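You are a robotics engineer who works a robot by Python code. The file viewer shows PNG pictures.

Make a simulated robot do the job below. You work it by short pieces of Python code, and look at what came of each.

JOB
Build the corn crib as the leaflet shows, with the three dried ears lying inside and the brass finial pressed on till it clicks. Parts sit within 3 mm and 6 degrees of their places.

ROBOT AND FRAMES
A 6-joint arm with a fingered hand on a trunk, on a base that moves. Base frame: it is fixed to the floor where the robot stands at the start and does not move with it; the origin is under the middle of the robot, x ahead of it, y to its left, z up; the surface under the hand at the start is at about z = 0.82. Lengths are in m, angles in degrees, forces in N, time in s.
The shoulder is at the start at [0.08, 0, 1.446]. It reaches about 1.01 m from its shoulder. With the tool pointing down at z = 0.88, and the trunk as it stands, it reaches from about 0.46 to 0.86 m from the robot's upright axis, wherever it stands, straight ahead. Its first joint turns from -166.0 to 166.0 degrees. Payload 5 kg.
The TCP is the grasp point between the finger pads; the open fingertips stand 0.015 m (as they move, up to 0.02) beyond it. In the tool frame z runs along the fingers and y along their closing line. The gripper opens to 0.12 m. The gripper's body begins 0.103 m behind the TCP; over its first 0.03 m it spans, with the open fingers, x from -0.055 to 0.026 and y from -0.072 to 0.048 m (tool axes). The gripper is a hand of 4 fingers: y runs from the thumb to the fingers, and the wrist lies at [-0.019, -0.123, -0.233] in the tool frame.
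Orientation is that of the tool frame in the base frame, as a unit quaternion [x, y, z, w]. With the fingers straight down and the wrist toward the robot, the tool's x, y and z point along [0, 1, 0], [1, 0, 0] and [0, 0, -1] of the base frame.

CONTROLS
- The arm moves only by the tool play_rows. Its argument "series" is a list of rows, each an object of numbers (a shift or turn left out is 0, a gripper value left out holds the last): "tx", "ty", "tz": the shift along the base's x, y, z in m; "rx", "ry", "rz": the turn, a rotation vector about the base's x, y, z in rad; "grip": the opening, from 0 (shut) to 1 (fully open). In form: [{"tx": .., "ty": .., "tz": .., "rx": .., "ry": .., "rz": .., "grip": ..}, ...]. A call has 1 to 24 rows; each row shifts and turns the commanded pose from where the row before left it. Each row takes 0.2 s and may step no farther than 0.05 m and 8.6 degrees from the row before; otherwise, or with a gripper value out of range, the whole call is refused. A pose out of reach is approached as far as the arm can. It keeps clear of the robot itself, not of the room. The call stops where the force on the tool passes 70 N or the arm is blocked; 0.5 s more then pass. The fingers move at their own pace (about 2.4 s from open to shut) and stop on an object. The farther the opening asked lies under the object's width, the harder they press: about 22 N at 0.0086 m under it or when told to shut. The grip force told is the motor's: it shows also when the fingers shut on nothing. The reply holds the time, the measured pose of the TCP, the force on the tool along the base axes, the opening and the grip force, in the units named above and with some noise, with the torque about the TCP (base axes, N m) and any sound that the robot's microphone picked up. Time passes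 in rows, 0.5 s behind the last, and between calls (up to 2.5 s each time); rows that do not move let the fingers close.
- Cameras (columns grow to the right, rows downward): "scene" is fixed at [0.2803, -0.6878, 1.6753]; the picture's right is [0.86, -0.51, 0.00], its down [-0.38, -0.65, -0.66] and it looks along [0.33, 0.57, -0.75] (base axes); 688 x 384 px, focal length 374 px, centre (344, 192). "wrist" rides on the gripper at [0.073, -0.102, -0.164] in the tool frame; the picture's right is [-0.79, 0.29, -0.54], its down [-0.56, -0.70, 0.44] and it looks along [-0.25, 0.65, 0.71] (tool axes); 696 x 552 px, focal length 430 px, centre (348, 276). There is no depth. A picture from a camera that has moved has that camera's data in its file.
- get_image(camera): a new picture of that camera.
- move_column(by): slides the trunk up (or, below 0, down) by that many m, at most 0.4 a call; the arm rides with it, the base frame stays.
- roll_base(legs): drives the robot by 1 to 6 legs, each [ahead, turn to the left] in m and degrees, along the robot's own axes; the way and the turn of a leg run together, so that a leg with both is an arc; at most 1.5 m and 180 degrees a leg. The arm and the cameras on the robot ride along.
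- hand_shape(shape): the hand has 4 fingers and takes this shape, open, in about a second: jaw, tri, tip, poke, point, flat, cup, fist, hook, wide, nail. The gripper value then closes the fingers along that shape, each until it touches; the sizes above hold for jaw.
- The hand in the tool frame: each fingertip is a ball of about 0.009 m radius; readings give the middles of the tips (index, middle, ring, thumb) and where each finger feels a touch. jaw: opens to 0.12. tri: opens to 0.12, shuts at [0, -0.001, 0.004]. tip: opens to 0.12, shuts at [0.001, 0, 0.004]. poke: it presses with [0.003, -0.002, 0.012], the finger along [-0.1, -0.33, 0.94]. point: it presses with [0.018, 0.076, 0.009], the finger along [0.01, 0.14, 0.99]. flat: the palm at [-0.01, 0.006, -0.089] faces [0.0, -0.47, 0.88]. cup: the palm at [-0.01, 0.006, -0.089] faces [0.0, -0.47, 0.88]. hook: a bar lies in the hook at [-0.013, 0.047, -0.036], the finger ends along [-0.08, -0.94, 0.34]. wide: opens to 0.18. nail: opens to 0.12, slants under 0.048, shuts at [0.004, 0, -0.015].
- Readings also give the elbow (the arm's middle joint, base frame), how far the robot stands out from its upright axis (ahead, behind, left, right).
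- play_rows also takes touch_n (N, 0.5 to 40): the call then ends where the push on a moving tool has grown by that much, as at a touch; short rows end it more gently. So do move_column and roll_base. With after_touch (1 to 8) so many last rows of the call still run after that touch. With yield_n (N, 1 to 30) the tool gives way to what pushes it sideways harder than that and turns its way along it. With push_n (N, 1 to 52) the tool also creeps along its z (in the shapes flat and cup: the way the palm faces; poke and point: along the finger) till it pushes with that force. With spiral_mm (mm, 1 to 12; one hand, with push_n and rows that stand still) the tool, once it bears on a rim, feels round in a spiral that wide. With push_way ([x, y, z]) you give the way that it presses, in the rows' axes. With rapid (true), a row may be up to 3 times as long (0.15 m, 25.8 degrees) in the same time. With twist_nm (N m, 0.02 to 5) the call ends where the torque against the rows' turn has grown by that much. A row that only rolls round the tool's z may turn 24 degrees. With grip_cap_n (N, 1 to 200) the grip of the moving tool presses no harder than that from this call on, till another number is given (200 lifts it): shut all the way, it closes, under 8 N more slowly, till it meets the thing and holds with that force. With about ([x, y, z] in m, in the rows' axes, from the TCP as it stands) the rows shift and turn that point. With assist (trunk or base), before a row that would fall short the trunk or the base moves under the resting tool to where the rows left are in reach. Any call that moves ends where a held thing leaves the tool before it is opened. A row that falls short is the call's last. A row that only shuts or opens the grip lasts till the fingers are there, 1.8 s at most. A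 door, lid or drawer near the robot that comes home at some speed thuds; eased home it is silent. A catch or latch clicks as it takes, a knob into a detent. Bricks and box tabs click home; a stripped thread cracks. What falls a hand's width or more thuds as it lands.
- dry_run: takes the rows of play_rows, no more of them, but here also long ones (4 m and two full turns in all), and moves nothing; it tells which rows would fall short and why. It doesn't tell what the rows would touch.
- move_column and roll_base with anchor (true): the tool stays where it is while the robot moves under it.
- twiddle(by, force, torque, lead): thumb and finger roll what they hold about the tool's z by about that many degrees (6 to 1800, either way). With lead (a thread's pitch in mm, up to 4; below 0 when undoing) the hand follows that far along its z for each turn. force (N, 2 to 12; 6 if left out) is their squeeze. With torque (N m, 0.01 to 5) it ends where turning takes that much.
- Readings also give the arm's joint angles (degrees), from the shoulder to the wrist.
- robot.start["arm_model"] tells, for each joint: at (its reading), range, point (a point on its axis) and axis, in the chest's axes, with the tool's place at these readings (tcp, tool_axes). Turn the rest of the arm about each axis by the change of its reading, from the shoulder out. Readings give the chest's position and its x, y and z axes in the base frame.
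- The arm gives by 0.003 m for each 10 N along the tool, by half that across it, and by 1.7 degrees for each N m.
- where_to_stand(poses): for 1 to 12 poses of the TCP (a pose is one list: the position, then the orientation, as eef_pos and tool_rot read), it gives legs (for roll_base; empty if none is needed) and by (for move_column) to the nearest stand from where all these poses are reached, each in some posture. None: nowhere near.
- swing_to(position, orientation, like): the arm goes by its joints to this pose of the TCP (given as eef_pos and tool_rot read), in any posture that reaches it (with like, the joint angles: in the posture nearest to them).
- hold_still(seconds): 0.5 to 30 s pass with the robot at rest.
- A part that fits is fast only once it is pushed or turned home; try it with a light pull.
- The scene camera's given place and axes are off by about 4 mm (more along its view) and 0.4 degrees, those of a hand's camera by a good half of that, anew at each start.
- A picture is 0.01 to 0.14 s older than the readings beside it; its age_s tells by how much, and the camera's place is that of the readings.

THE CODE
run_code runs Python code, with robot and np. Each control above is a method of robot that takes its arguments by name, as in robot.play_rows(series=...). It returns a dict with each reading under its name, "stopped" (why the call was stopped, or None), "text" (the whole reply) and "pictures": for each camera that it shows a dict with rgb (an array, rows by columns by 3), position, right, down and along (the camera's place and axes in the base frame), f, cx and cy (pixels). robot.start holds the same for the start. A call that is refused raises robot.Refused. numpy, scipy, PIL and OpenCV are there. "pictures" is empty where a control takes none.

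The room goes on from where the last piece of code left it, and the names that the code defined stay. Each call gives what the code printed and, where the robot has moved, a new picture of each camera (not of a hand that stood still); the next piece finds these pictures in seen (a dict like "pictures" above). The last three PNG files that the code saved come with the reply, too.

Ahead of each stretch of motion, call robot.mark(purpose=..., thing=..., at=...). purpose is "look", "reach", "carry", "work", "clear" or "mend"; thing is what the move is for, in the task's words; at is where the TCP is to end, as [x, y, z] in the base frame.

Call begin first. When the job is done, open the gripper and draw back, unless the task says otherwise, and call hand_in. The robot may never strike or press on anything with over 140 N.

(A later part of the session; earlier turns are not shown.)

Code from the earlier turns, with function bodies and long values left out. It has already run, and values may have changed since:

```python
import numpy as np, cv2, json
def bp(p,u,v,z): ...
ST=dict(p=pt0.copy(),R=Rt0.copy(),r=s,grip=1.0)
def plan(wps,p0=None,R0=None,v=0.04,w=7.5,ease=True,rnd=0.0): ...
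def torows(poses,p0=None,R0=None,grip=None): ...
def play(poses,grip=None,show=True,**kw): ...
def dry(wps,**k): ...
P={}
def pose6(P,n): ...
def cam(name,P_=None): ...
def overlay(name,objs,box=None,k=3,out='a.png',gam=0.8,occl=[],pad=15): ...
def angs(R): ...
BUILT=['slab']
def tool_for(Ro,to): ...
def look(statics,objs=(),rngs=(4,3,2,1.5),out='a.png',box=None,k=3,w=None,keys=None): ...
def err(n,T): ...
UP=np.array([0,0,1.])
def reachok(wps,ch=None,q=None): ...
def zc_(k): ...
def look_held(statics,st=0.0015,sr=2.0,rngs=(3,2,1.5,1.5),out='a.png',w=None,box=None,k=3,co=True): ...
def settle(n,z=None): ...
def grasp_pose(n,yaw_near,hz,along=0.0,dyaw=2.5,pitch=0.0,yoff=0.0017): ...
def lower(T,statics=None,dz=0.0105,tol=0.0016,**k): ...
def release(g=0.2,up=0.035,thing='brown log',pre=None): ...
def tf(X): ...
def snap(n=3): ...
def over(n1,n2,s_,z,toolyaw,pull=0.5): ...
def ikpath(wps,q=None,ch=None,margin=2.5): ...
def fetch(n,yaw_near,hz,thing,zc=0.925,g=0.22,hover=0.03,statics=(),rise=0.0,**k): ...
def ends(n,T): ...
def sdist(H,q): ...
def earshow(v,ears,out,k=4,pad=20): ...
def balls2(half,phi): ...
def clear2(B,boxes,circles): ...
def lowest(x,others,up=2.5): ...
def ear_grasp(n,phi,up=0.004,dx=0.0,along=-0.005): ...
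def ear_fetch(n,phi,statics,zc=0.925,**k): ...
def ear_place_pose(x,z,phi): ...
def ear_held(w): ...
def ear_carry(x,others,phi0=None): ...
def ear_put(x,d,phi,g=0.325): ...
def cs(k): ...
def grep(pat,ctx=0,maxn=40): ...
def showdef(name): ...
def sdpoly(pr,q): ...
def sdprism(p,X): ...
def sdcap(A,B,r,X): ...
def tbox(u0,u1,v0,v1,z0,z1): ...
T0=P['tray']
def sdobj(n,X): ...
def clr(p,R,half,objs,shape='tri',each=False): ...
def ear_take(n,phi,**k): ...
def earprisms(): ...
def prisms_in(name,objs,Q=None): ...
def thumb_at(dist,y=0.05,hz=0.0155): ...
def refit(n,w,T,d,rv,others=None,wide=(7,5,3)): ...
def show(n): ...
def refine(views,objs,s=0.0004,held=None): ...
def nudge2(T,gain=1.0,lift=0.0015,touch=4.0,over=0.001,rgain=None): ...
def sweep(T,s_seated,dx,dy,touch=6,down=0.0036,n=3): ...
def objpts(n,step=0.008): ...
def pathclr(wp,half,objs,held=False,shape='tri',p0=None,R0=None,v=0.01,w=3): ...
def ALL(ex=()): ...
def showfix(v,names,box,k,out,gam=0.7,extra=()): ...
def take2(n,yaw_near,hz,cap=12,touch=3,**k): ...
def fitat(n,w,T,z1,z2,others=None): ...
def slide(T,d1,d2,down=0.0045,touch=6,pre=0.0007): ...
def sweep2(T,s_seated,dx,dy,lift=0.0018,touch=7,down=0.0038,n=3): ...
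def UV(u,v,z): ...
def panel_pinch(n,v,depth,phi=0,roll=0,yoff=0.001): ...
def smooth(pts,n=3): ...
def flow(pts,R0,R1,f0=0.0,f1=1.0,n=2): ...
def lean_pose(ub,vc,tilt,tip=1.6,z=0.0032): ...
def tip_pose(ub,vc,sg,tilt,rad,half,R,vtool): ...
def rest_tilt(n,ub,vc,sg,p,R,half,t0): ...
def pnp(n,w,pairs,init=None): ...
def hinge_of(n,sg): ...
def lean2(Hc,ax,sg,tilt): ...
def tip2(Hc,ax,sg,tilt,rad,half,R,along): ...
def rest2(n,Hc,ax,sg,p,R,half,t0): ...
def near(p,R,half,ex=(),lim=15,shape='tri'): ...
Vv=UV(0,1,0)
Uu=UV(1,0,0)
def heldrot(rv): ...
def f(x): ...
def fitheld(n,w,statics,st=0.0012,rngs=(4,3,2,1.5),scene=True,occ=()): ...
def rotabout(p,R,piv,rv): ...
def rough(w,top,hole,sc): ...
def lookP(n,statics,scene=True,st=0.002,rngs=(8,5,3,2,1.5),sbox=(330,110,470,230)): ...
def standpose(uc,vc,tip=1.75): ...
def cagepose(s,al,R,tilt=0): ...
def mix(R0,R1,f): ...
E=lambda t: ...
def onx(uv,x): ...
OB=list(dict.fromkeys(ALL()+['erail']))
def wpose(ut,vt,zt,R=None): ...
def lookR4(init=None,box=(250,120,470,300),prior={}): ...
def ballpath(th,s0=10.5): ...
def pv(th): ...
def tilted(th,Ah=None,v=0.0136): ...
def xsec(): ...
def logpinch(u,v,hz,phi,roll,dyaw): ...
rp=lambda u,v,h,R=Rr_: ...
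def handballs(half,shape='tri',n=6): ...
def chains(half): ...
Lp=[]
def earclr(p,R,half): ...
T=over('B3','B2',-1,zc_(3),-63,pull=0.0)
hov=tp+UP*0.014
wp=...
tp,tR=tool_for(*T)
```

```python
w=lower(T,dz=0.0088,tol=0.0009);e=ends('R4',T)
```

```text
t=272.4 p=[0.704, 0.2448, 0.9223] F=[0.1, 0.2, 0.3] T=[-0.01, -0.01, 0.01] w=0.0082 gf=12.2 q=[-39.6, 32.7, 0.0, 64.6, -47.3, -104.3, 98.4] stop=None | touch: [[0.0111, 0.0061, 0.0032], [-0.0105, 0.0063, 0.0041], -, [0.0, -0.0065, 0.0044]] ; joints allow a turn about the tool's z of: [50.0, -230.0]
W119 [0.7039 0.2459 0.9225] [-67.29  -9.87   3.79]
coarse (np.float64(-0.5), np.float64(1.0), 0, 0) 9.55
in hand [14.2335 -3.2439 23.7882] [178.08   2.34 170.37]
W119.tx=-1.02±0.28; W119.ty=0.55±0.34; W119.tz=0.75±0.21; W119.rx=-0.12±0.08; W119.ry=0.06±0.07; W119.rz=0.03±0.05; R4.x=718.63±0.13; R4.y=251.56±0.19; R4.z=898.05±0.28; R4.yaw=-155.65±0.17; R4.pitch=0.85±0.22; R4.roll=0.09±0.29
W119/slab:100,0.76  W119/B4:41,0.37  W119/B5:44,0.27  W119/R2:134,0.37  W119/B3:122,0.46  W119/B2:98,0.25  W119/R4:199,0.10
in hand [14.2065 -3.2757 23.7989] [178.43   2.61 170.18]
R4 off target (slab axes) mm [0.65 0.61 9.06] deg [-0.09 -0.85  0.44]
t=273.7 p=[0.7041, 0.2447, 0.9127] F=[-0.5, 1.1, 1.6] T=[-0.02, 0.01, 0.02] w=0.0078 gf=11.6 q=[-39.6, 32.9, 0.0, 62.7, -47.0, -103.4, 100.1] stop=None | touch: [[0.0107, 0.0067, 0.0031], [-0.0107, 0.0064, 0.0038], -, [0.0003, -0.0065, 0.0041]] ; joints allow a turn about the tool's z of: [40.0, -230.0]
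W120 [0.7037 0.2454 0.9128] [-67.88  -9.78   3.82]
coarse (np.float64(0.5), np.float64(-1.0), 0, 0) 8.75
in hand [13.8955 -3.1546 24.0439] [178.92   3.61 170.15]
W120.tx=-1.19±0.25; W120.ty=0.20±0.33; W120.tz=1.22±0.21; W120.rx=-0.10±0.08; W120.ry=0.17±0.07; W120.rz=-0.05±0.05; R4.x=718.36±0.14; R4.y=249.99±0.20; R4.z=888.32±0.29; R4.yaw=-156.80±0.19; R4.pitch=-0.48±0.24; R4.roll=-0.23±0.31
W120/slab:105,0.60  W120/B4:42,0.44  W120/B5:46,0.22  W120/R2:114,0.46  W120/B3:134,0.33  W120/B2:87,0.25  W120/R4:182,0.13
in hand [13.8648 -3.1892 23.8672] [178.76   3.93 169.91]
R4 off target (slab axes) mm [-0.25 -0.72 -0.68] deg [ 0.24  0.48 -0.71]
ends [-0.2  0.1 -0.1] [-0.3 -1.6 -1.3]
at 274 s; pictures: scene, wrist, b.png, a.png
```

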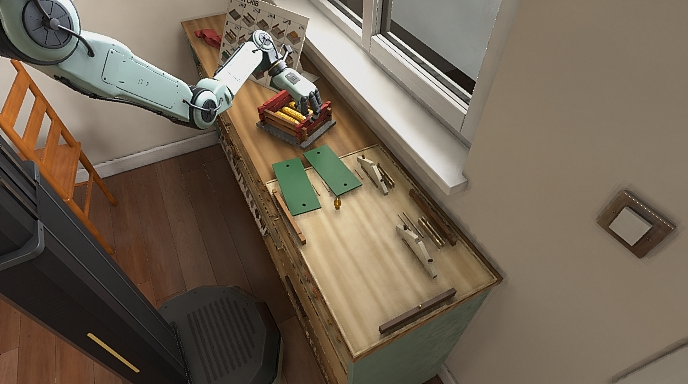

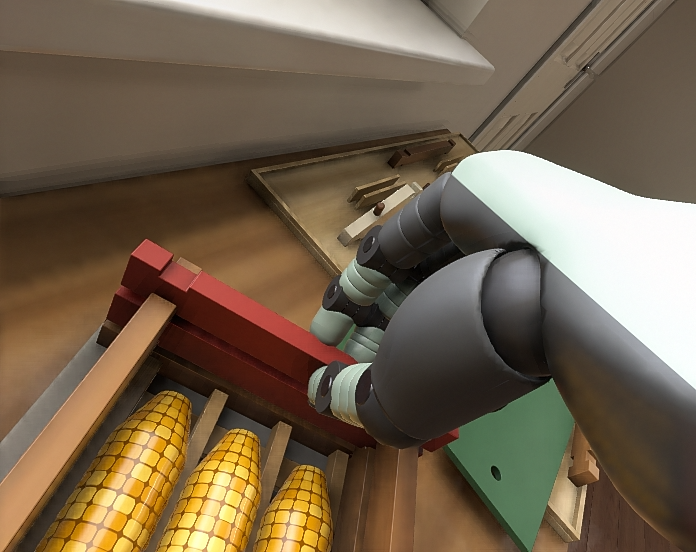

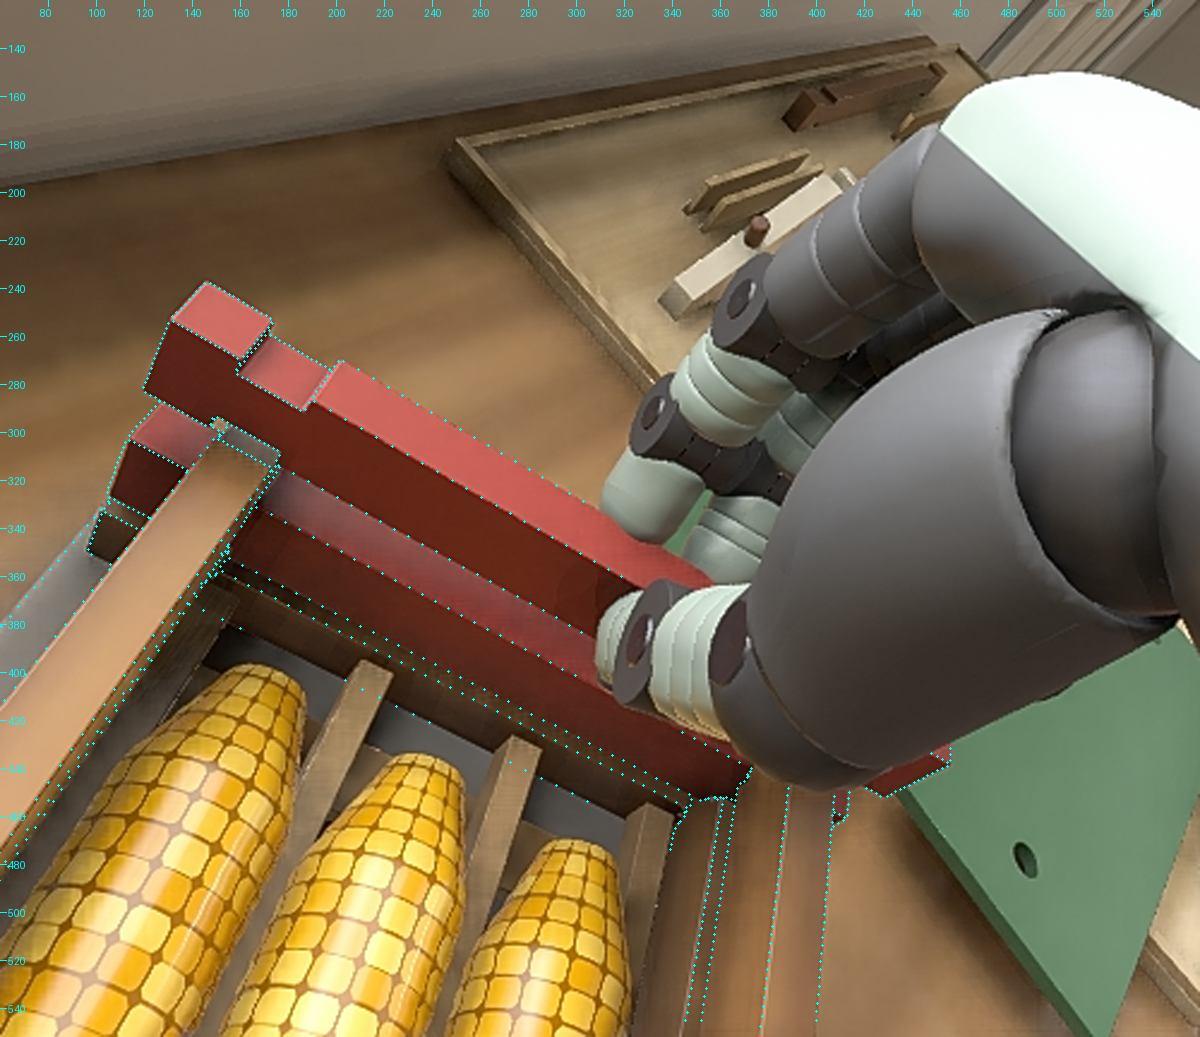

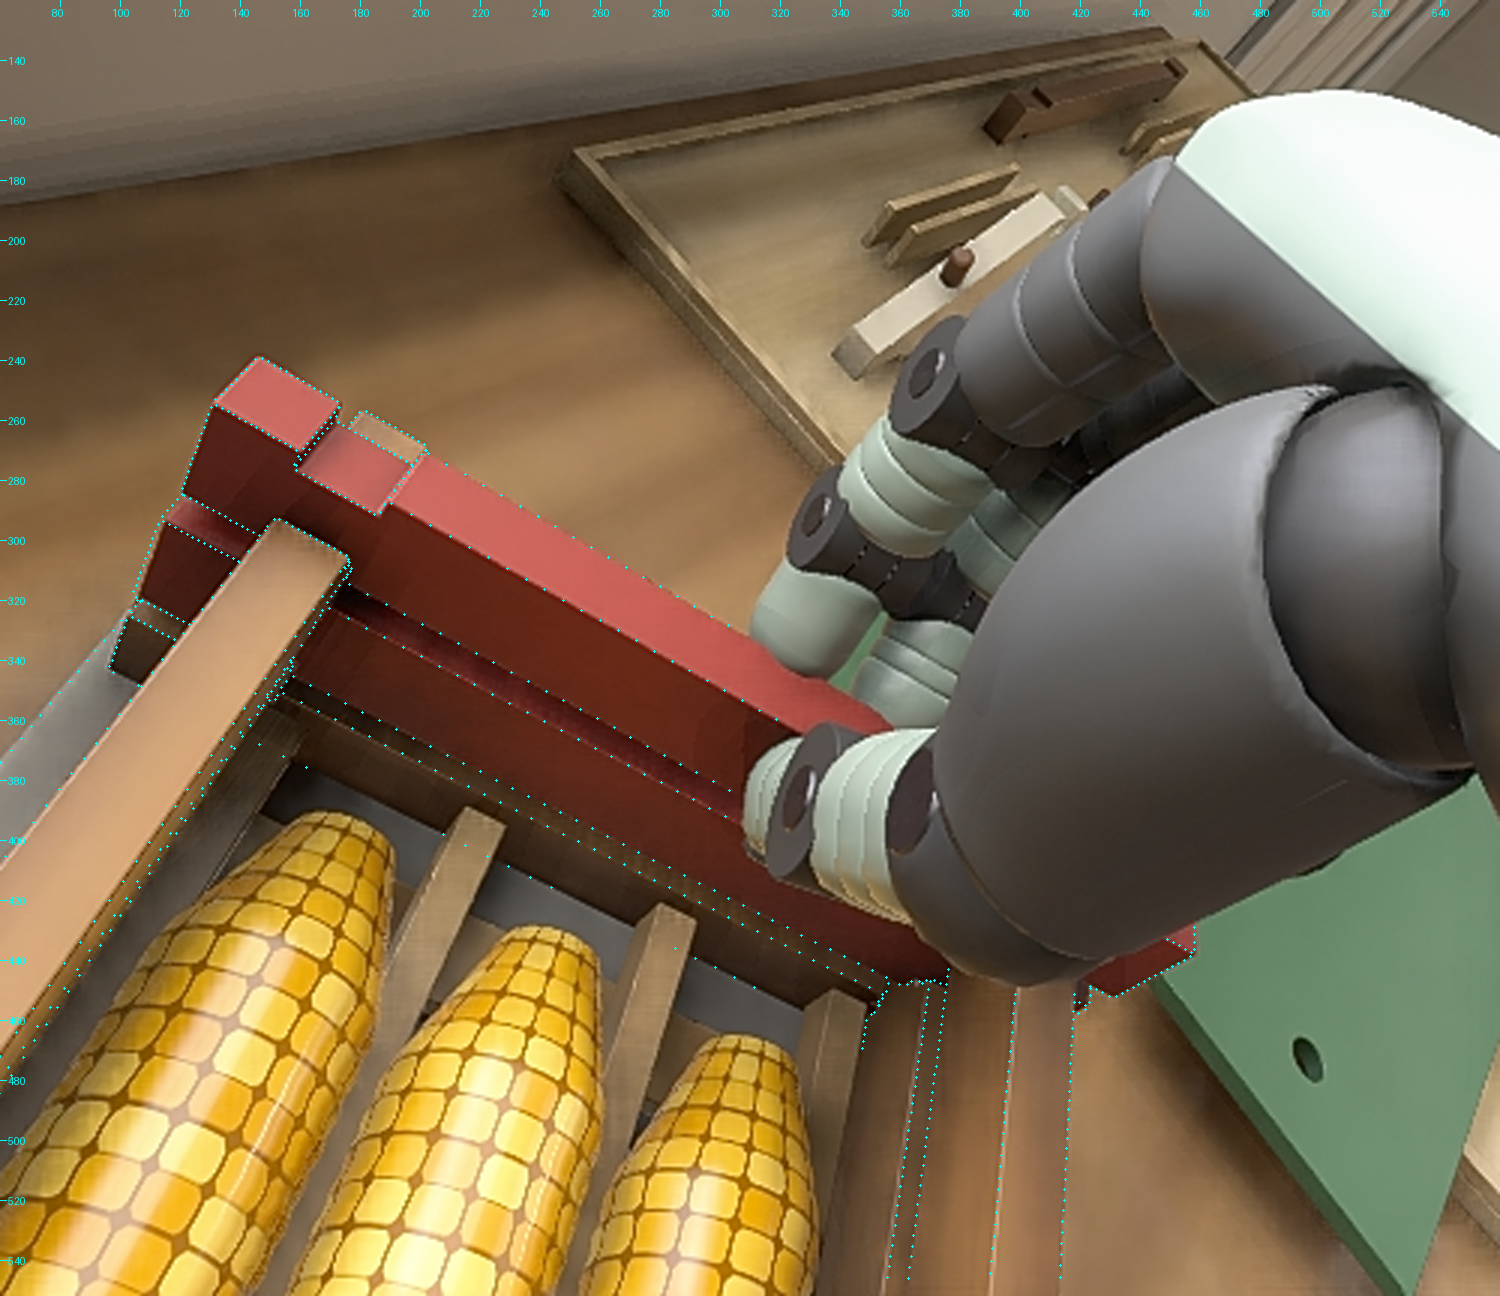

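```python
r=release(g=0.17,up=0.03,thing='red log');w=snap()
refit('R4',w,T,(0,-0.3,0),(0,0,0));settle('R4',P['R3.z'])
refine({w:BUILT,'W120':[b for b in BUILT if b!='R4']},['R4','B2','B3'],held={'W120':['R4']})
overlay(w,BUILT,box=(40,150,560,552),k=2.6)
for n in['fetch','take','show','notch','centre']: showdef(n)
```

```text
t=276.0 p=[0.7047, 0.2431, 0.9402] F=[-0.1, 0.5, 1.7] T=[0.0, 0.01, 0.0] w=0.0207 gf=0.0 q=[-39.5, 32.9, 0.0, 67.4, -47.8, -106.5, 96.4] stop=None | joints allow a turn about the tool's z of: [30.0, -240.0]
W121 [0.7043 0.2436 0.9405] [-67.74  -9.72   3.76]
W121.tx=-1.68±0.31; W121.ty=0.66±0.42; W121.tz=0.89±0.26; W121.rx=-0.17±0.10; W121.ry=0.24±0.08; W121.rz=-0.06±0.05; R4.x=718.38±0.17; R4.y=249.79±0.24; R4.z=887.67±0.43; R4.yaw=-156.82±0.22; R4.pitch=-0.83±0.33; R4.roll=-0.55±0.34
W121/slab:118,0.35  W121/B4:42,0.55  W121/B5:47,0.18  W121/R2:123,0.32  W121/B3:138,0.51  W121/B2:96,0.29  W121/R4:183,0.17
R4 off target (slab axes) mm [-0.31 -0.9  -1.33] deg [ 0.56  0.82 -0.73]
ends [-0.3 -0.  -0.3] [-0.3 -1.8 -2.3]
R4 [ 66.72 -86.5   50.74] [-69.34 -85.09  50.74]
B2 [-68.72  84.83  37.22] [-68.67 -85.21  37.22]
B3 [66.75 84.23 37.22] [ 66.81 -85.81  37.22]
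# fetch code53 def fetch(n,yaw_near,hz,thing,zc=0.925,g=0.22,hover=0.03,statics=(),rise=0.0,**k):
    gp,gR=grasp_pose(n,yaw_near,hz,**k);wp=relieve(arc(ST['p'],ST['R'],gp+UP*hover,gR,zc,rise=rise,drop=0.02),0,10)
    if wp is None or not reachok(wp+[(gp,gR)]): return None
    robot.mark(purpose='reach',thing=thing,at=gp.tolist());go(wp,grip=g)
    return look(statics,[n],box=(0,100,560,552),k=2.6)

# take code31 def take(n,yaw_near,hz,cap=12,**k):
    gp,gR=grasp_pose(n,yaw_near,hz,**k);r=grab(gp,gR,cap=cap)
    w=snap();set_held(n,ST['p'],ST['R']);return w

# show code94 def show(n):
    print(n,(notch(n,1)*1000).round(2),(notch(n,-1)*1000).round(2))

# notch code49 def notch(n,s_):
    R,t=pose6(P,n);c=P['cB'] if n[0]=='B' else P['cR'];Rs,ts=pose6(P,'slab');a=(t+R[:,0]*c-ts)@Rs;b=(t-R[:,0]*c-ts)@Rs
    k=1 if n[0]=='B' else 0
    return a if a[k]*s_>b[k]*s_ else b

# centre code34 def centre(T,gain=1.0,lift=0.0007):
    Ro,to=pose6(P,HELD['n']);a=np.degrees(Rot.from_matrix(T[0]@Ro.T).as_rotvec()[2]);d=np.r_[(T[1]-to)[:2]*gain,lift]
    return [(to+Rz(a)@(ST['p']-to)+d,Rz(a)@ST['R'])]*2
at 276 s; pictures: scene, wrist, a.png
```

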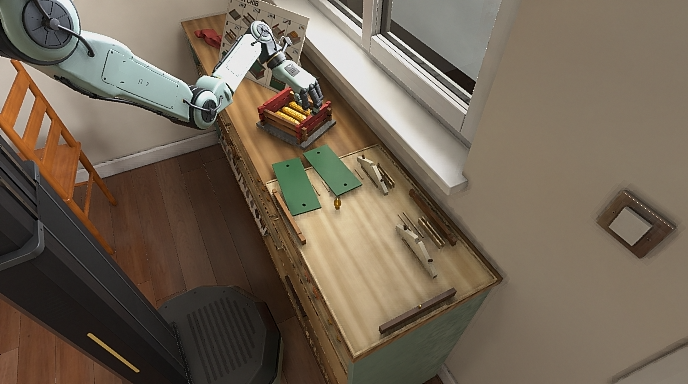

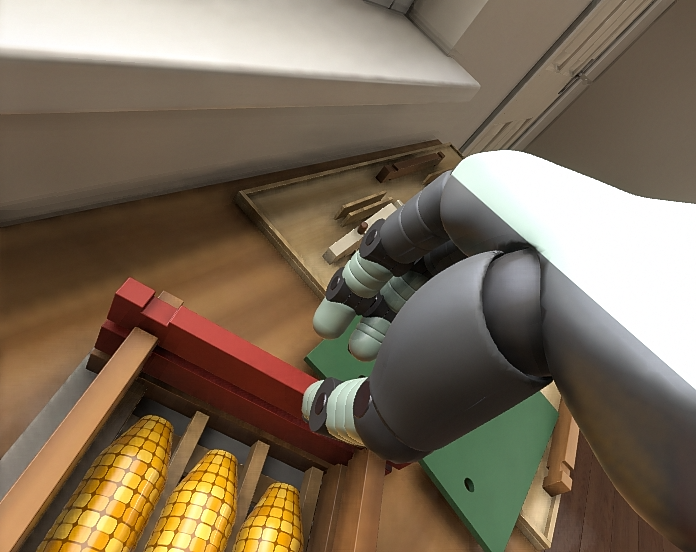

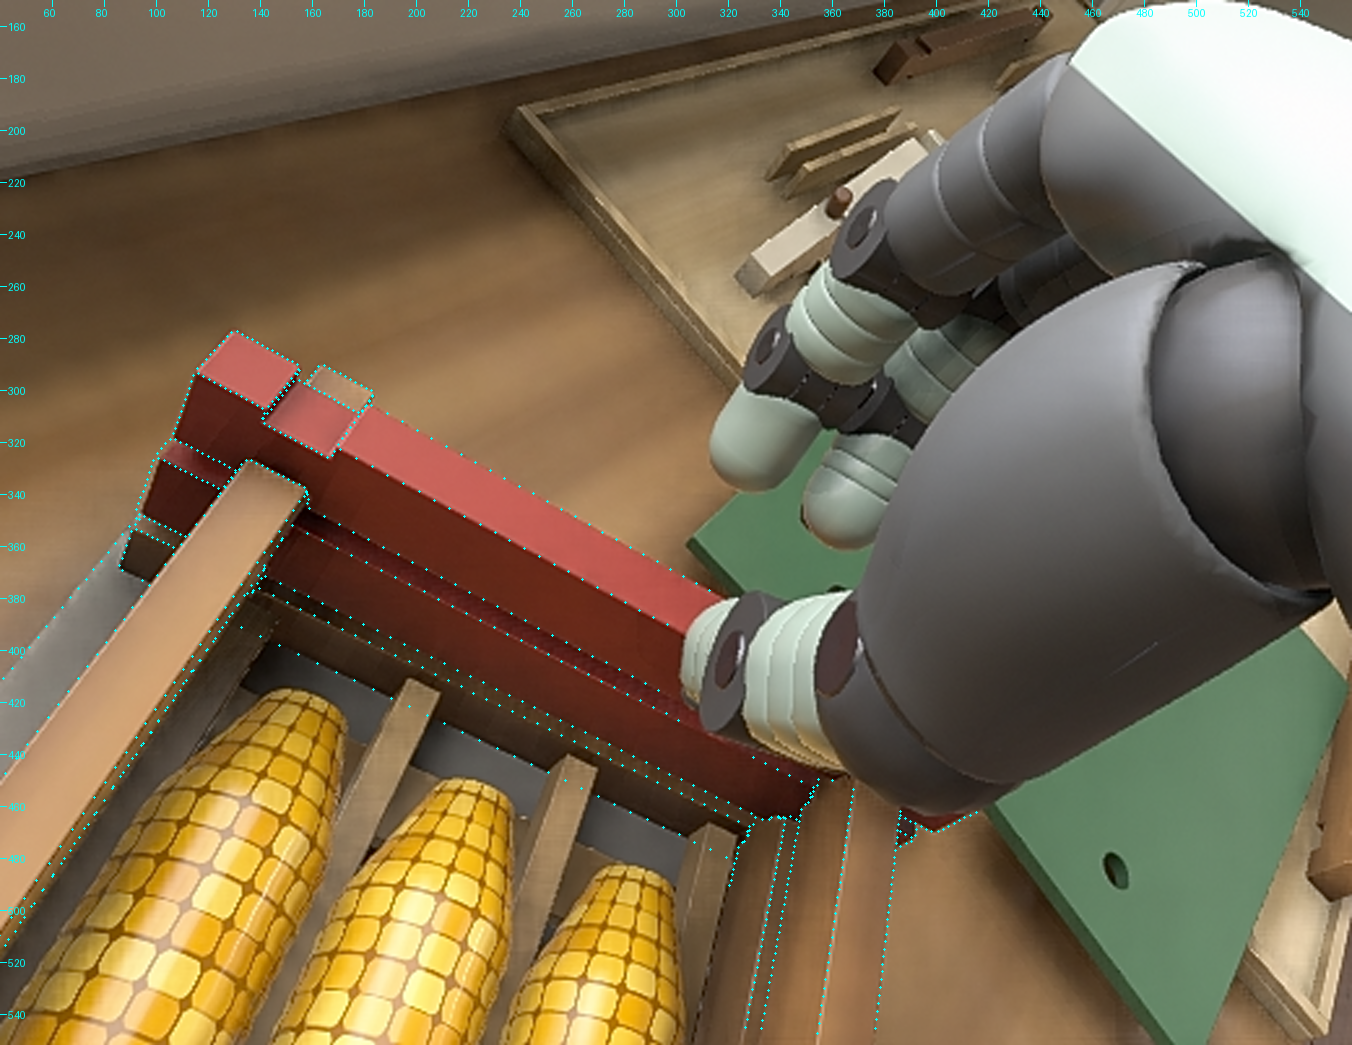

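```python
OB=list(dict.fromkeys(ALL()+['erail']))
gp,gR=grasp_pose('B1',0,0.020,along=-0.027,yoff=0.0012,dyaw=1.5);print(tf(gp),near(gp,gR,19,[],12))
c=cam('W105');print(tf(bp(cam('W121'),556,476,T0+0.0214)))
w=fetch('B1',0,0.020,'brown log',zc=0.935,g=0.17,hover=0.028,statics=['P2','P1'],along=-0.027,yoff=0.0012,dyaw=1.5);print(tf(pose6(P,'B1')[1]))
```

```text
[ 0.4838 -0.0489  0.8483] {'B1': 3.3, 'P2': 4.5, 'floor': 3.8, 'table': 8.0, 'rim': -0.9}
[0.4912 0.0861 0.8497]
ik err 0.0 qmin [ -39.  -22.   69.  -48. -106.  -27.] qmax [ 25.  32. 135.  16. -68.  95.] end [ 25. -22. 123.  16. -68. -27.]
t=278.4 p=[0.5198, -0.0143, 0.9362] F=[0.2, -0.1, -0.3] T=[-0.01, 0.02, 0.0] w=0.0207 gf=0.0 q=[1.3, -17.4, 0.0, 134.3, -7.0, -78.4, 9.2] stop=None | out of reach, approached as far as the arm can: row 9 (row 9: the arm would meet the robot's body; short by 0.014 m and 2.0 degrees) ; joints allow a turn about the tool's z of: [60.0, 0.0]
W122 [ 0.5202 -0.0135  0.9366] [-11.72  -2.25  -0.36]
W122.tx=-0.16±0.37; W122.ty=-0.50±0.25; W122.tz=0.64±0.13; W122.rx=0.10±0.04; W122.ry=0.08±0.06; W122.rz=-0.16±0.03; B1.x=480.02±0.09; B1.y=-47.62±0.14; B1.yaw=-90.78±0.05
W122/P2:144,0.13  W122/P1:175,0.25  W122/B1:288,0.25
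[ 0.4818 -0.0227  0.8283]
at 278 s; pictures: scene, wrist, a.png
```

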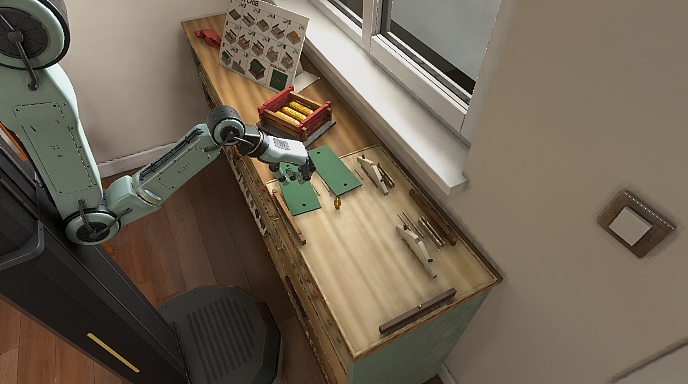

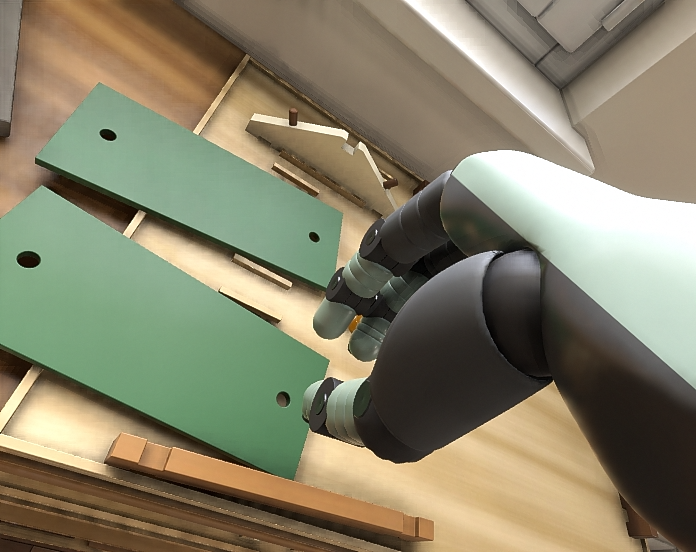

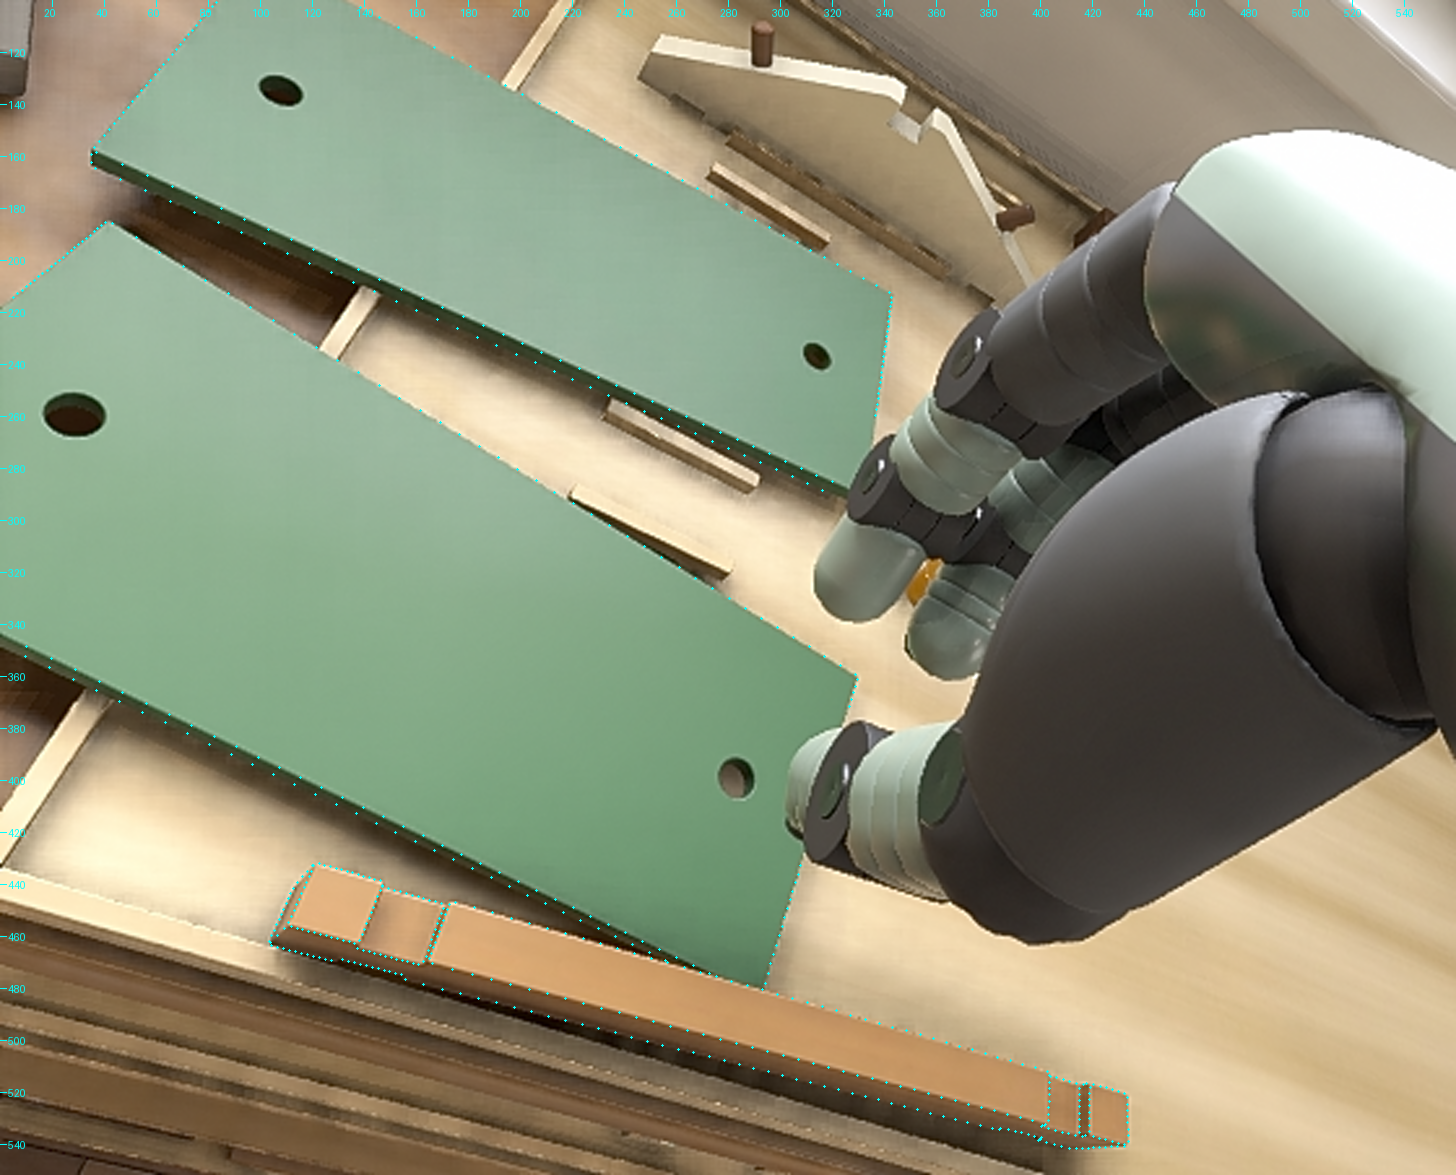

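```python
for pit in(0,6,10,14):
    gp,gR=grasp_pose('B1',0,0.0215,along=-0.028,yoff=0.0012,dyaw=1.5,pitch=pit);print(pit,near(gp,gR,19,[],8))
    dry([(gp+UP*0.028,gR),(gp,gR)],v=0.03)
```

```text
0 {'B1': 3.3, 'P2': 6.3, 'floor': 5.2, 'rim': 0.6}
would fall short: row 1, 2, 3, 4, 5, 6 (row 1: the arm would meet the robot's body; short by 0.013 m and 2.0 degrees; the last pose is in reach with the trunk moved by -0.15 m; with assist the robot looks for a place from which the rows are in reach)
fingertips at the last pose, as now bent (base frame): [[0.499, -0.066, 0.845], [0.5, -0.089, 0.846], [0.472, -0.111, 0.915], [0.459, -0.078, 0.846]]
6 {'B1': 3.0, 'P2': 5.2, 'floor': 4.3, 'rim': 2.5}
would fall short: row 1, 2, 3, 4, 5, 6 (row 1: the arm would meet the robot's body; short by 0.013 m and 2.0 degrees; the last pose is in reach with the trunk moved by -0.05 m; with assist the robot looks for a place from which the rows are in reach)
fingertips at the last pose, as now bent (base frame): [[0.499, -0.066, 0.843], [0.5, -0.089, 0.843], [0.479, -0.111, 0.915], [0.459, -0.078, 0.848]]
10 {'B1': 2.7, 'P2': 4.6, 'floor': 3.1, 'table': 7.4, 'rim': 3.8}
would fall short: row 1, 2, 3, 4, 5, 6 (row 1: the arm would meet the robot's body; short by 0.013 m and 2.0 degrees; another posture of the arm reaches the last pose; with assist the robot looks for a place from which the rows are in reach)
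fingertips at the last pose, as now bent (base frame): [[0.499, -0.066, 0.841], [0.5, -0.089, 0.842], [0.484, -0.111, 0.915], [0.459, -0.078, 0.849]]
14 {'B1': 2.3, 'P2': 4.1, 'floor': 1.8, 'table': 6.1, 'rim': 5.0}
every row is in reach
fingertips at the last pose, as now bent (base frame): [[0.498, -0.066, 0.84], [0.5, -0.089, 0.84], [0.489, -0.111, 0.914], [0.46, -0.078, 0.85]]
at 278 s; pictures: scene, wrist
```

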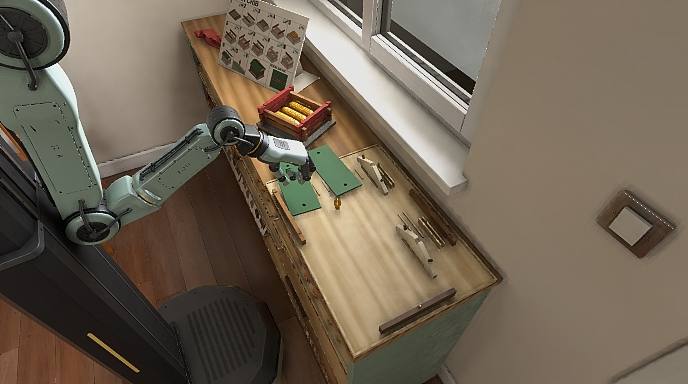

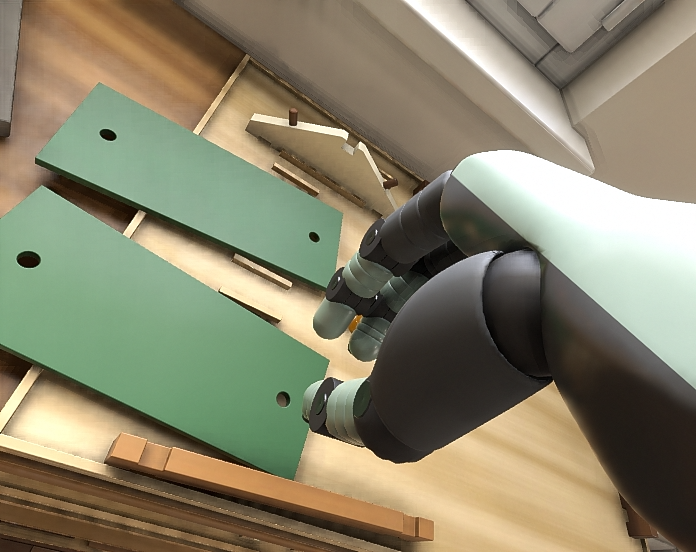

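```python
K1=dict(along=-0.028,yoff=0.0008,dyaw=1.5,pitch=11)
gp,gR=grasp_pose('B1',0,0.0215,**K1);p0,R0=ST['p'].copy(),ST['R'].copy();hov=gp+UP*0.022
ps=[(p0+(hov-p0)*f_,mix(R0,gR,g_)) for f_,g_ in((0.06,0.35),(0.25,0.7),(0.55,1),(0.85,1),(1,1))]
print(robot.dry_run(series=torows(ps+[(gp,gR),(gp+UP*0.04,gR)]))['text'][:200],near(gp,gR,19,[],8))
```

```text
every row is in reach
fingertips at the last pose, as now bent (base frame): [[0.498, -0.065, 0.881], [0.5, -0.088, 0.882], [0.485, -0.111, 0.955], [0.459, -0.078, 0.89]] {'B1': 2.3, 'P2': 4.5, 'floor': 2.8, 'table': 7.1, 'rim': 4.2}
at 278 s; pictures: scene, wrist
```

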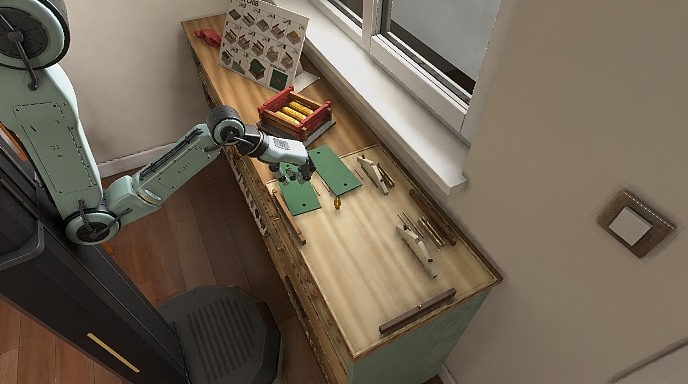

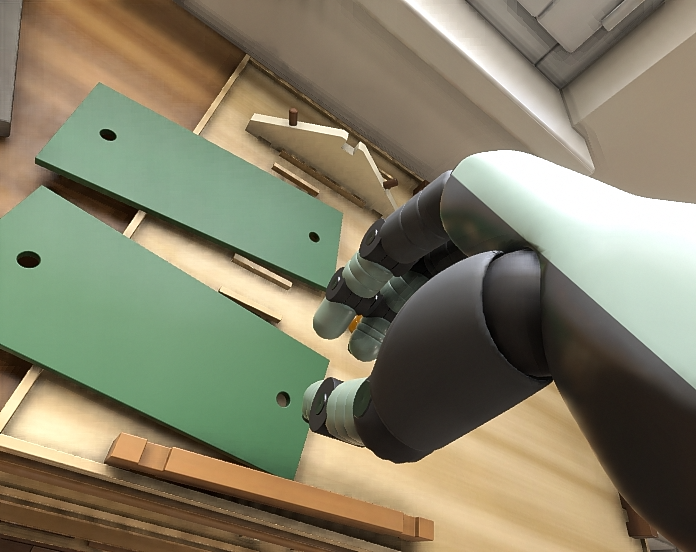

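```python
robot.mark(purpose='reach',thing='brown log',at=gp.tolist())
r=play(ps);w=look(['P2','P1'],['B1'],box=(0,100,560,552),k=2.4,out='b.png')
w=take2('B1',0,0.0215,**K1)
if w: w=look_held(['P2','P1'],w=w,sr=4,rngs=(4,3,2,1.5),box=(0,100,560,552),k=2.4)
```

```text
t=279.8 p=[0.4799, -0.0767, 0.8714] F=[0.2, 0.3, -0.2] T=[-0.04, 0.0, -0.01] w=0.0207 gf=0.1 q=[21.5, -13.9, 0.0, 124.4, 9.9, -86.5, -20.8] stop=None | joints allow a turn about the tool's z of: [80.0, -60.0]
W123 [ 0.4804 -0.0757  0.8711] [ 1.01 11.06  0.49]
W123.tx=-0.02±0.34; W123.ty=-0.18±0.37; W123.tz=0.95±0.33; W123.rx=0.06±0.07; W123.ry=0.18±0.07; W123.rz=-0.06±0.05; B1.x=479.92±0.12; B1.y=-47.78±0.20; B1.yaw=-90.90±0.07
W123/P2:122,0.16  W123/P1:135,0.28  W123/B1:193,0.29
t=281.3 p=[0.4806, -0.0763, 0.8514] F=[0.1, 0.8, -0.4] T=[0.02, -0.01, -0.02] w=0.0207 gf=0.0 q=[20.7, -14.7, 0.0, 121.5, 8.8, -82.7, -20.4] stop=None | joints allow a turn about the tool's z of: [90.0, -70.0]
t=282.4 p=[0.4804, -0.0763, 0.8518] F=[-0.4, 0.2, -0.2] T=[-0.03, -0.02, -0.02] w=0.008 gf=11.8 q=[20.7, -14.7, 0.0, 121.5, 8.8, -82.8, -20.4] stop=None | mean force: [0.18, -0.05, 0.09] ; touch: [[0.011, 0.0065, 0.0056], [-0.0103, 0.0062, 0.0053], -, [0.0012, -0.0059, 0.0027]] ; joints allow a turn about the tool's z of: [90.0, -70.0]
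W124 [ 0.4806 -0.0754  0.8519] [ 0.28 11.26 -0.16]
in hand [27.7107  4.0476 23.1676] [-178.85   -0.39 -168.75]
coarse (np.float64(1.0), np.float64(0.0), 0.001, 0.001) 7.97
in hand [28.6358  5.5306 23.1676] [-177.85   -0.39 -168.75]
W124.tx=-0.69±0.36; W124.ty=0.09±0.39; W124.tz=1.39±0.39; W124.rx=-0.02±0.09; W124.ry=0.09±0.08; W124.rz=-0.09±0.05; B1.x=479.78±0.32; B1.y=-46.72±0.23; B1.z=826.56±0.50; B1.yaw=-92.31±0.15; B1.pitch=-2.21±0.38; B1.roll=-5.59±0.53
W124/P2:102,0.23  W124/P1:134,0.33  W124/B1:183,0.26
in hand [29.0136  3.5748 23.6376] [-177.02    1.38 -174.36]
at 282 s; pictures: scene, wrist, b.png, a.png
```

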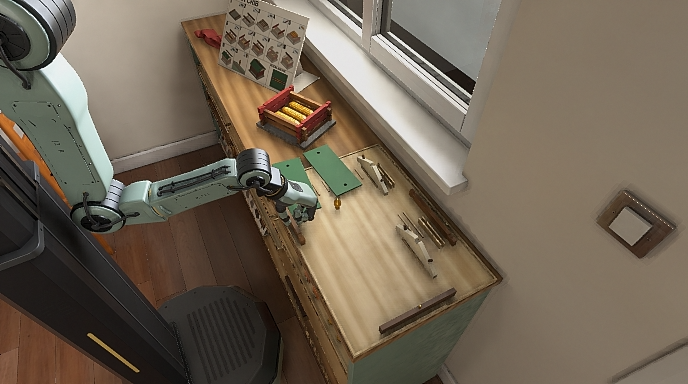

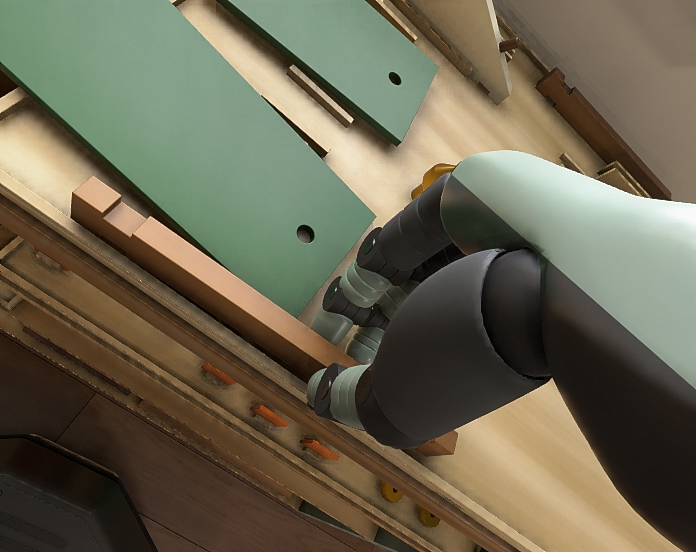

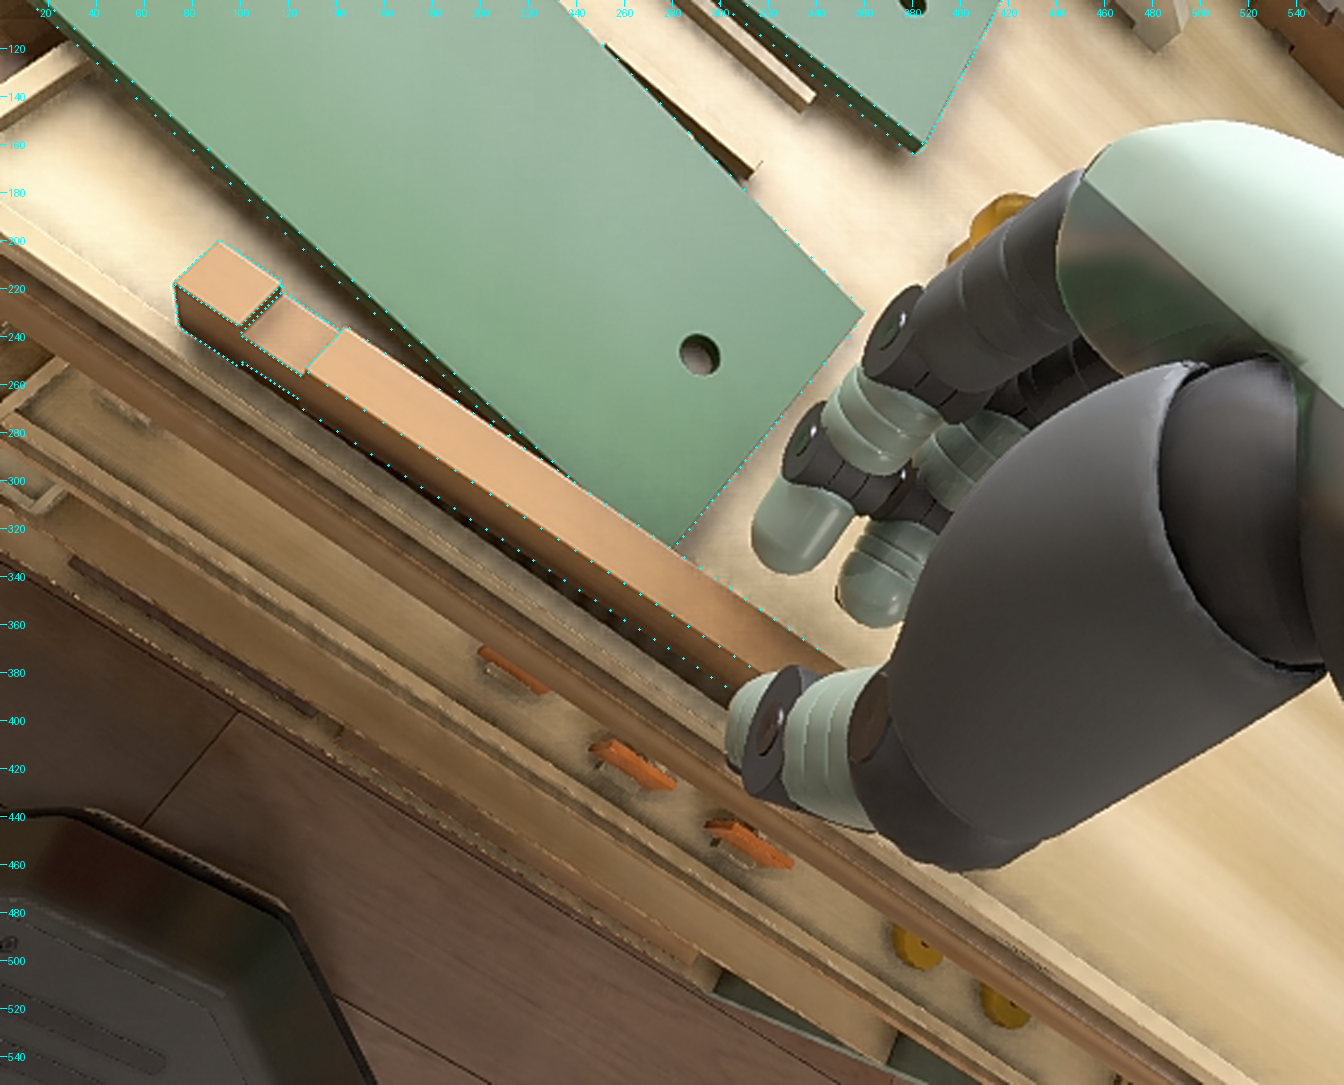

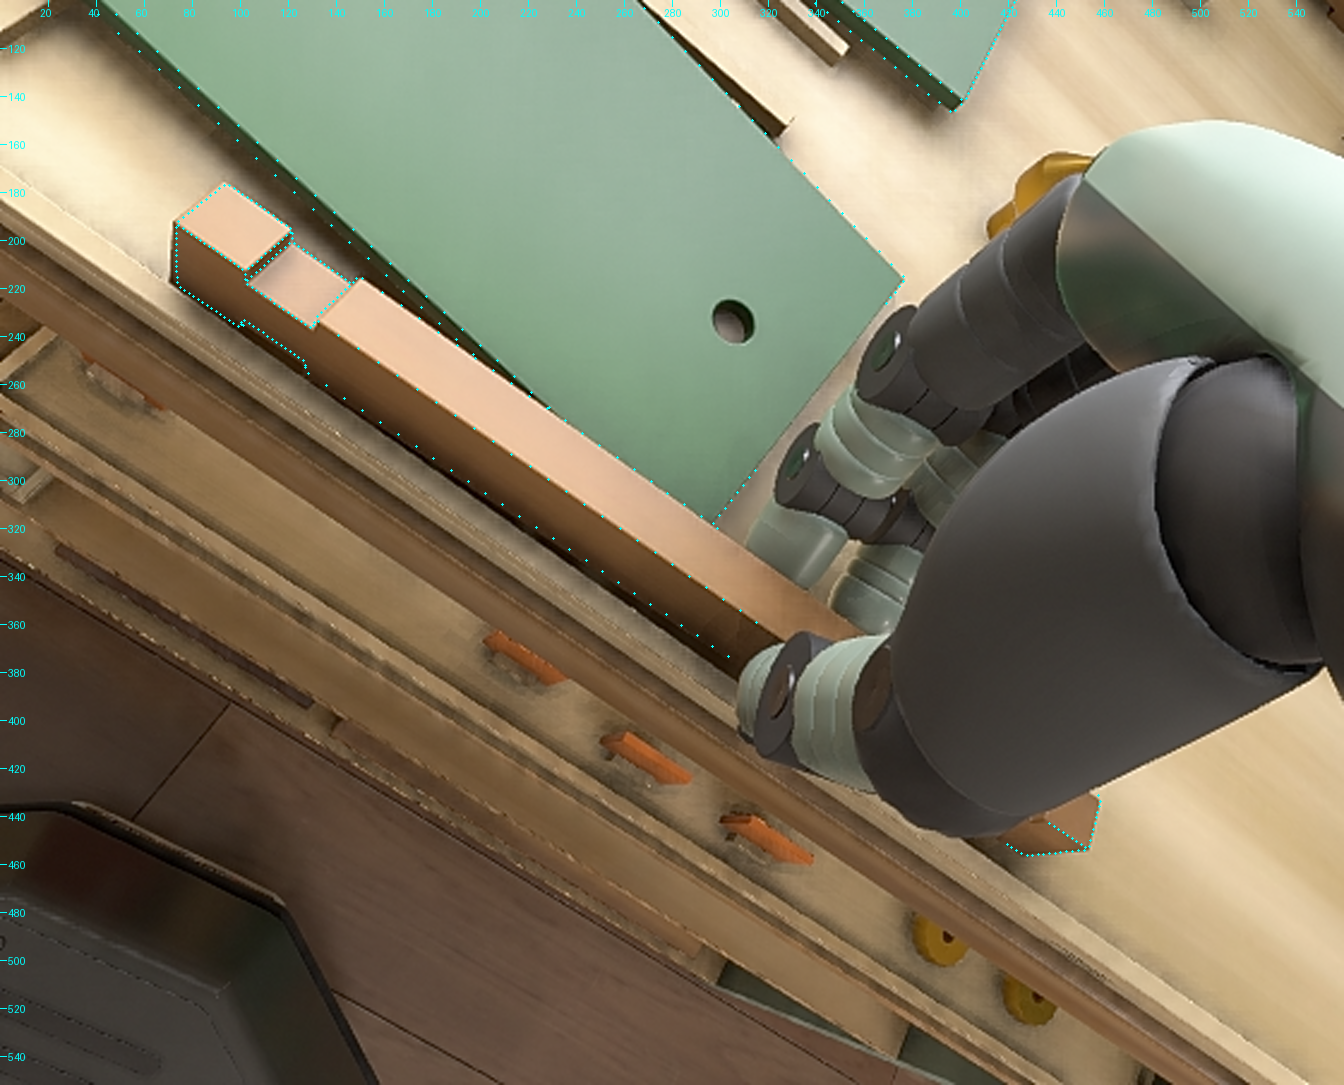

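```python
T=over('R3','R4',-1,zc_(4),27,pull=0.0);tp,tR=tool_for(*T);print(tp,angs(tR));hov=tp+UP*0.015
p0,R0=ST['p'].copy(),ST['R'].copy()
wp=flow([p0,p0+UP*0.03,p0+UP*0.075+Uu*0.04+Vv*0.03,np.r_[hov[:2]+[-0.02,-0.16],0.958],hov+UP*0.016,hov],R0,tR,0.25,0.85)
o=pathclr(wp,13.5,[n for n in OB if n!='B1'],held=True);ps=plan(wp,v=0.038);print(len(ps),robot.dry_run(series=torows(ps+[(tp,tR)]))['text'][:200])
```

```text
notches [-68.4188  84.2489] [-69.3433 -85.0903] -> [-68.881   -0.4207] -0.31
[0.6332 0.2734 0.9255] [26.91  5.56  1.67]
hand {'P2': (13.6, 0.0), 'floor': (14.7, 0.0), 'table': (19.0, 0.0), 'rim': (13.9, 0.0)}
held {'B2': (20.7, 1.0), 'R3': (7.2, 1.0), 'R4': (7.2, 1.0), 'P2': (3.5, 0.0), 'floor': (3.6, 0.0), 'table': (7.9, 0.0), 'rim': (2.5, 0.0)}
13 every row is in reach
fingertips at the last pose, as now bent (base frame): [[0.638, 0.288, 0.92], [0.648, 0.268, 0.92], [0.647, 0.241, 0.992], [0.619, 0.266, 0.923]]
at 282 s; pictures: scene, wrist
```

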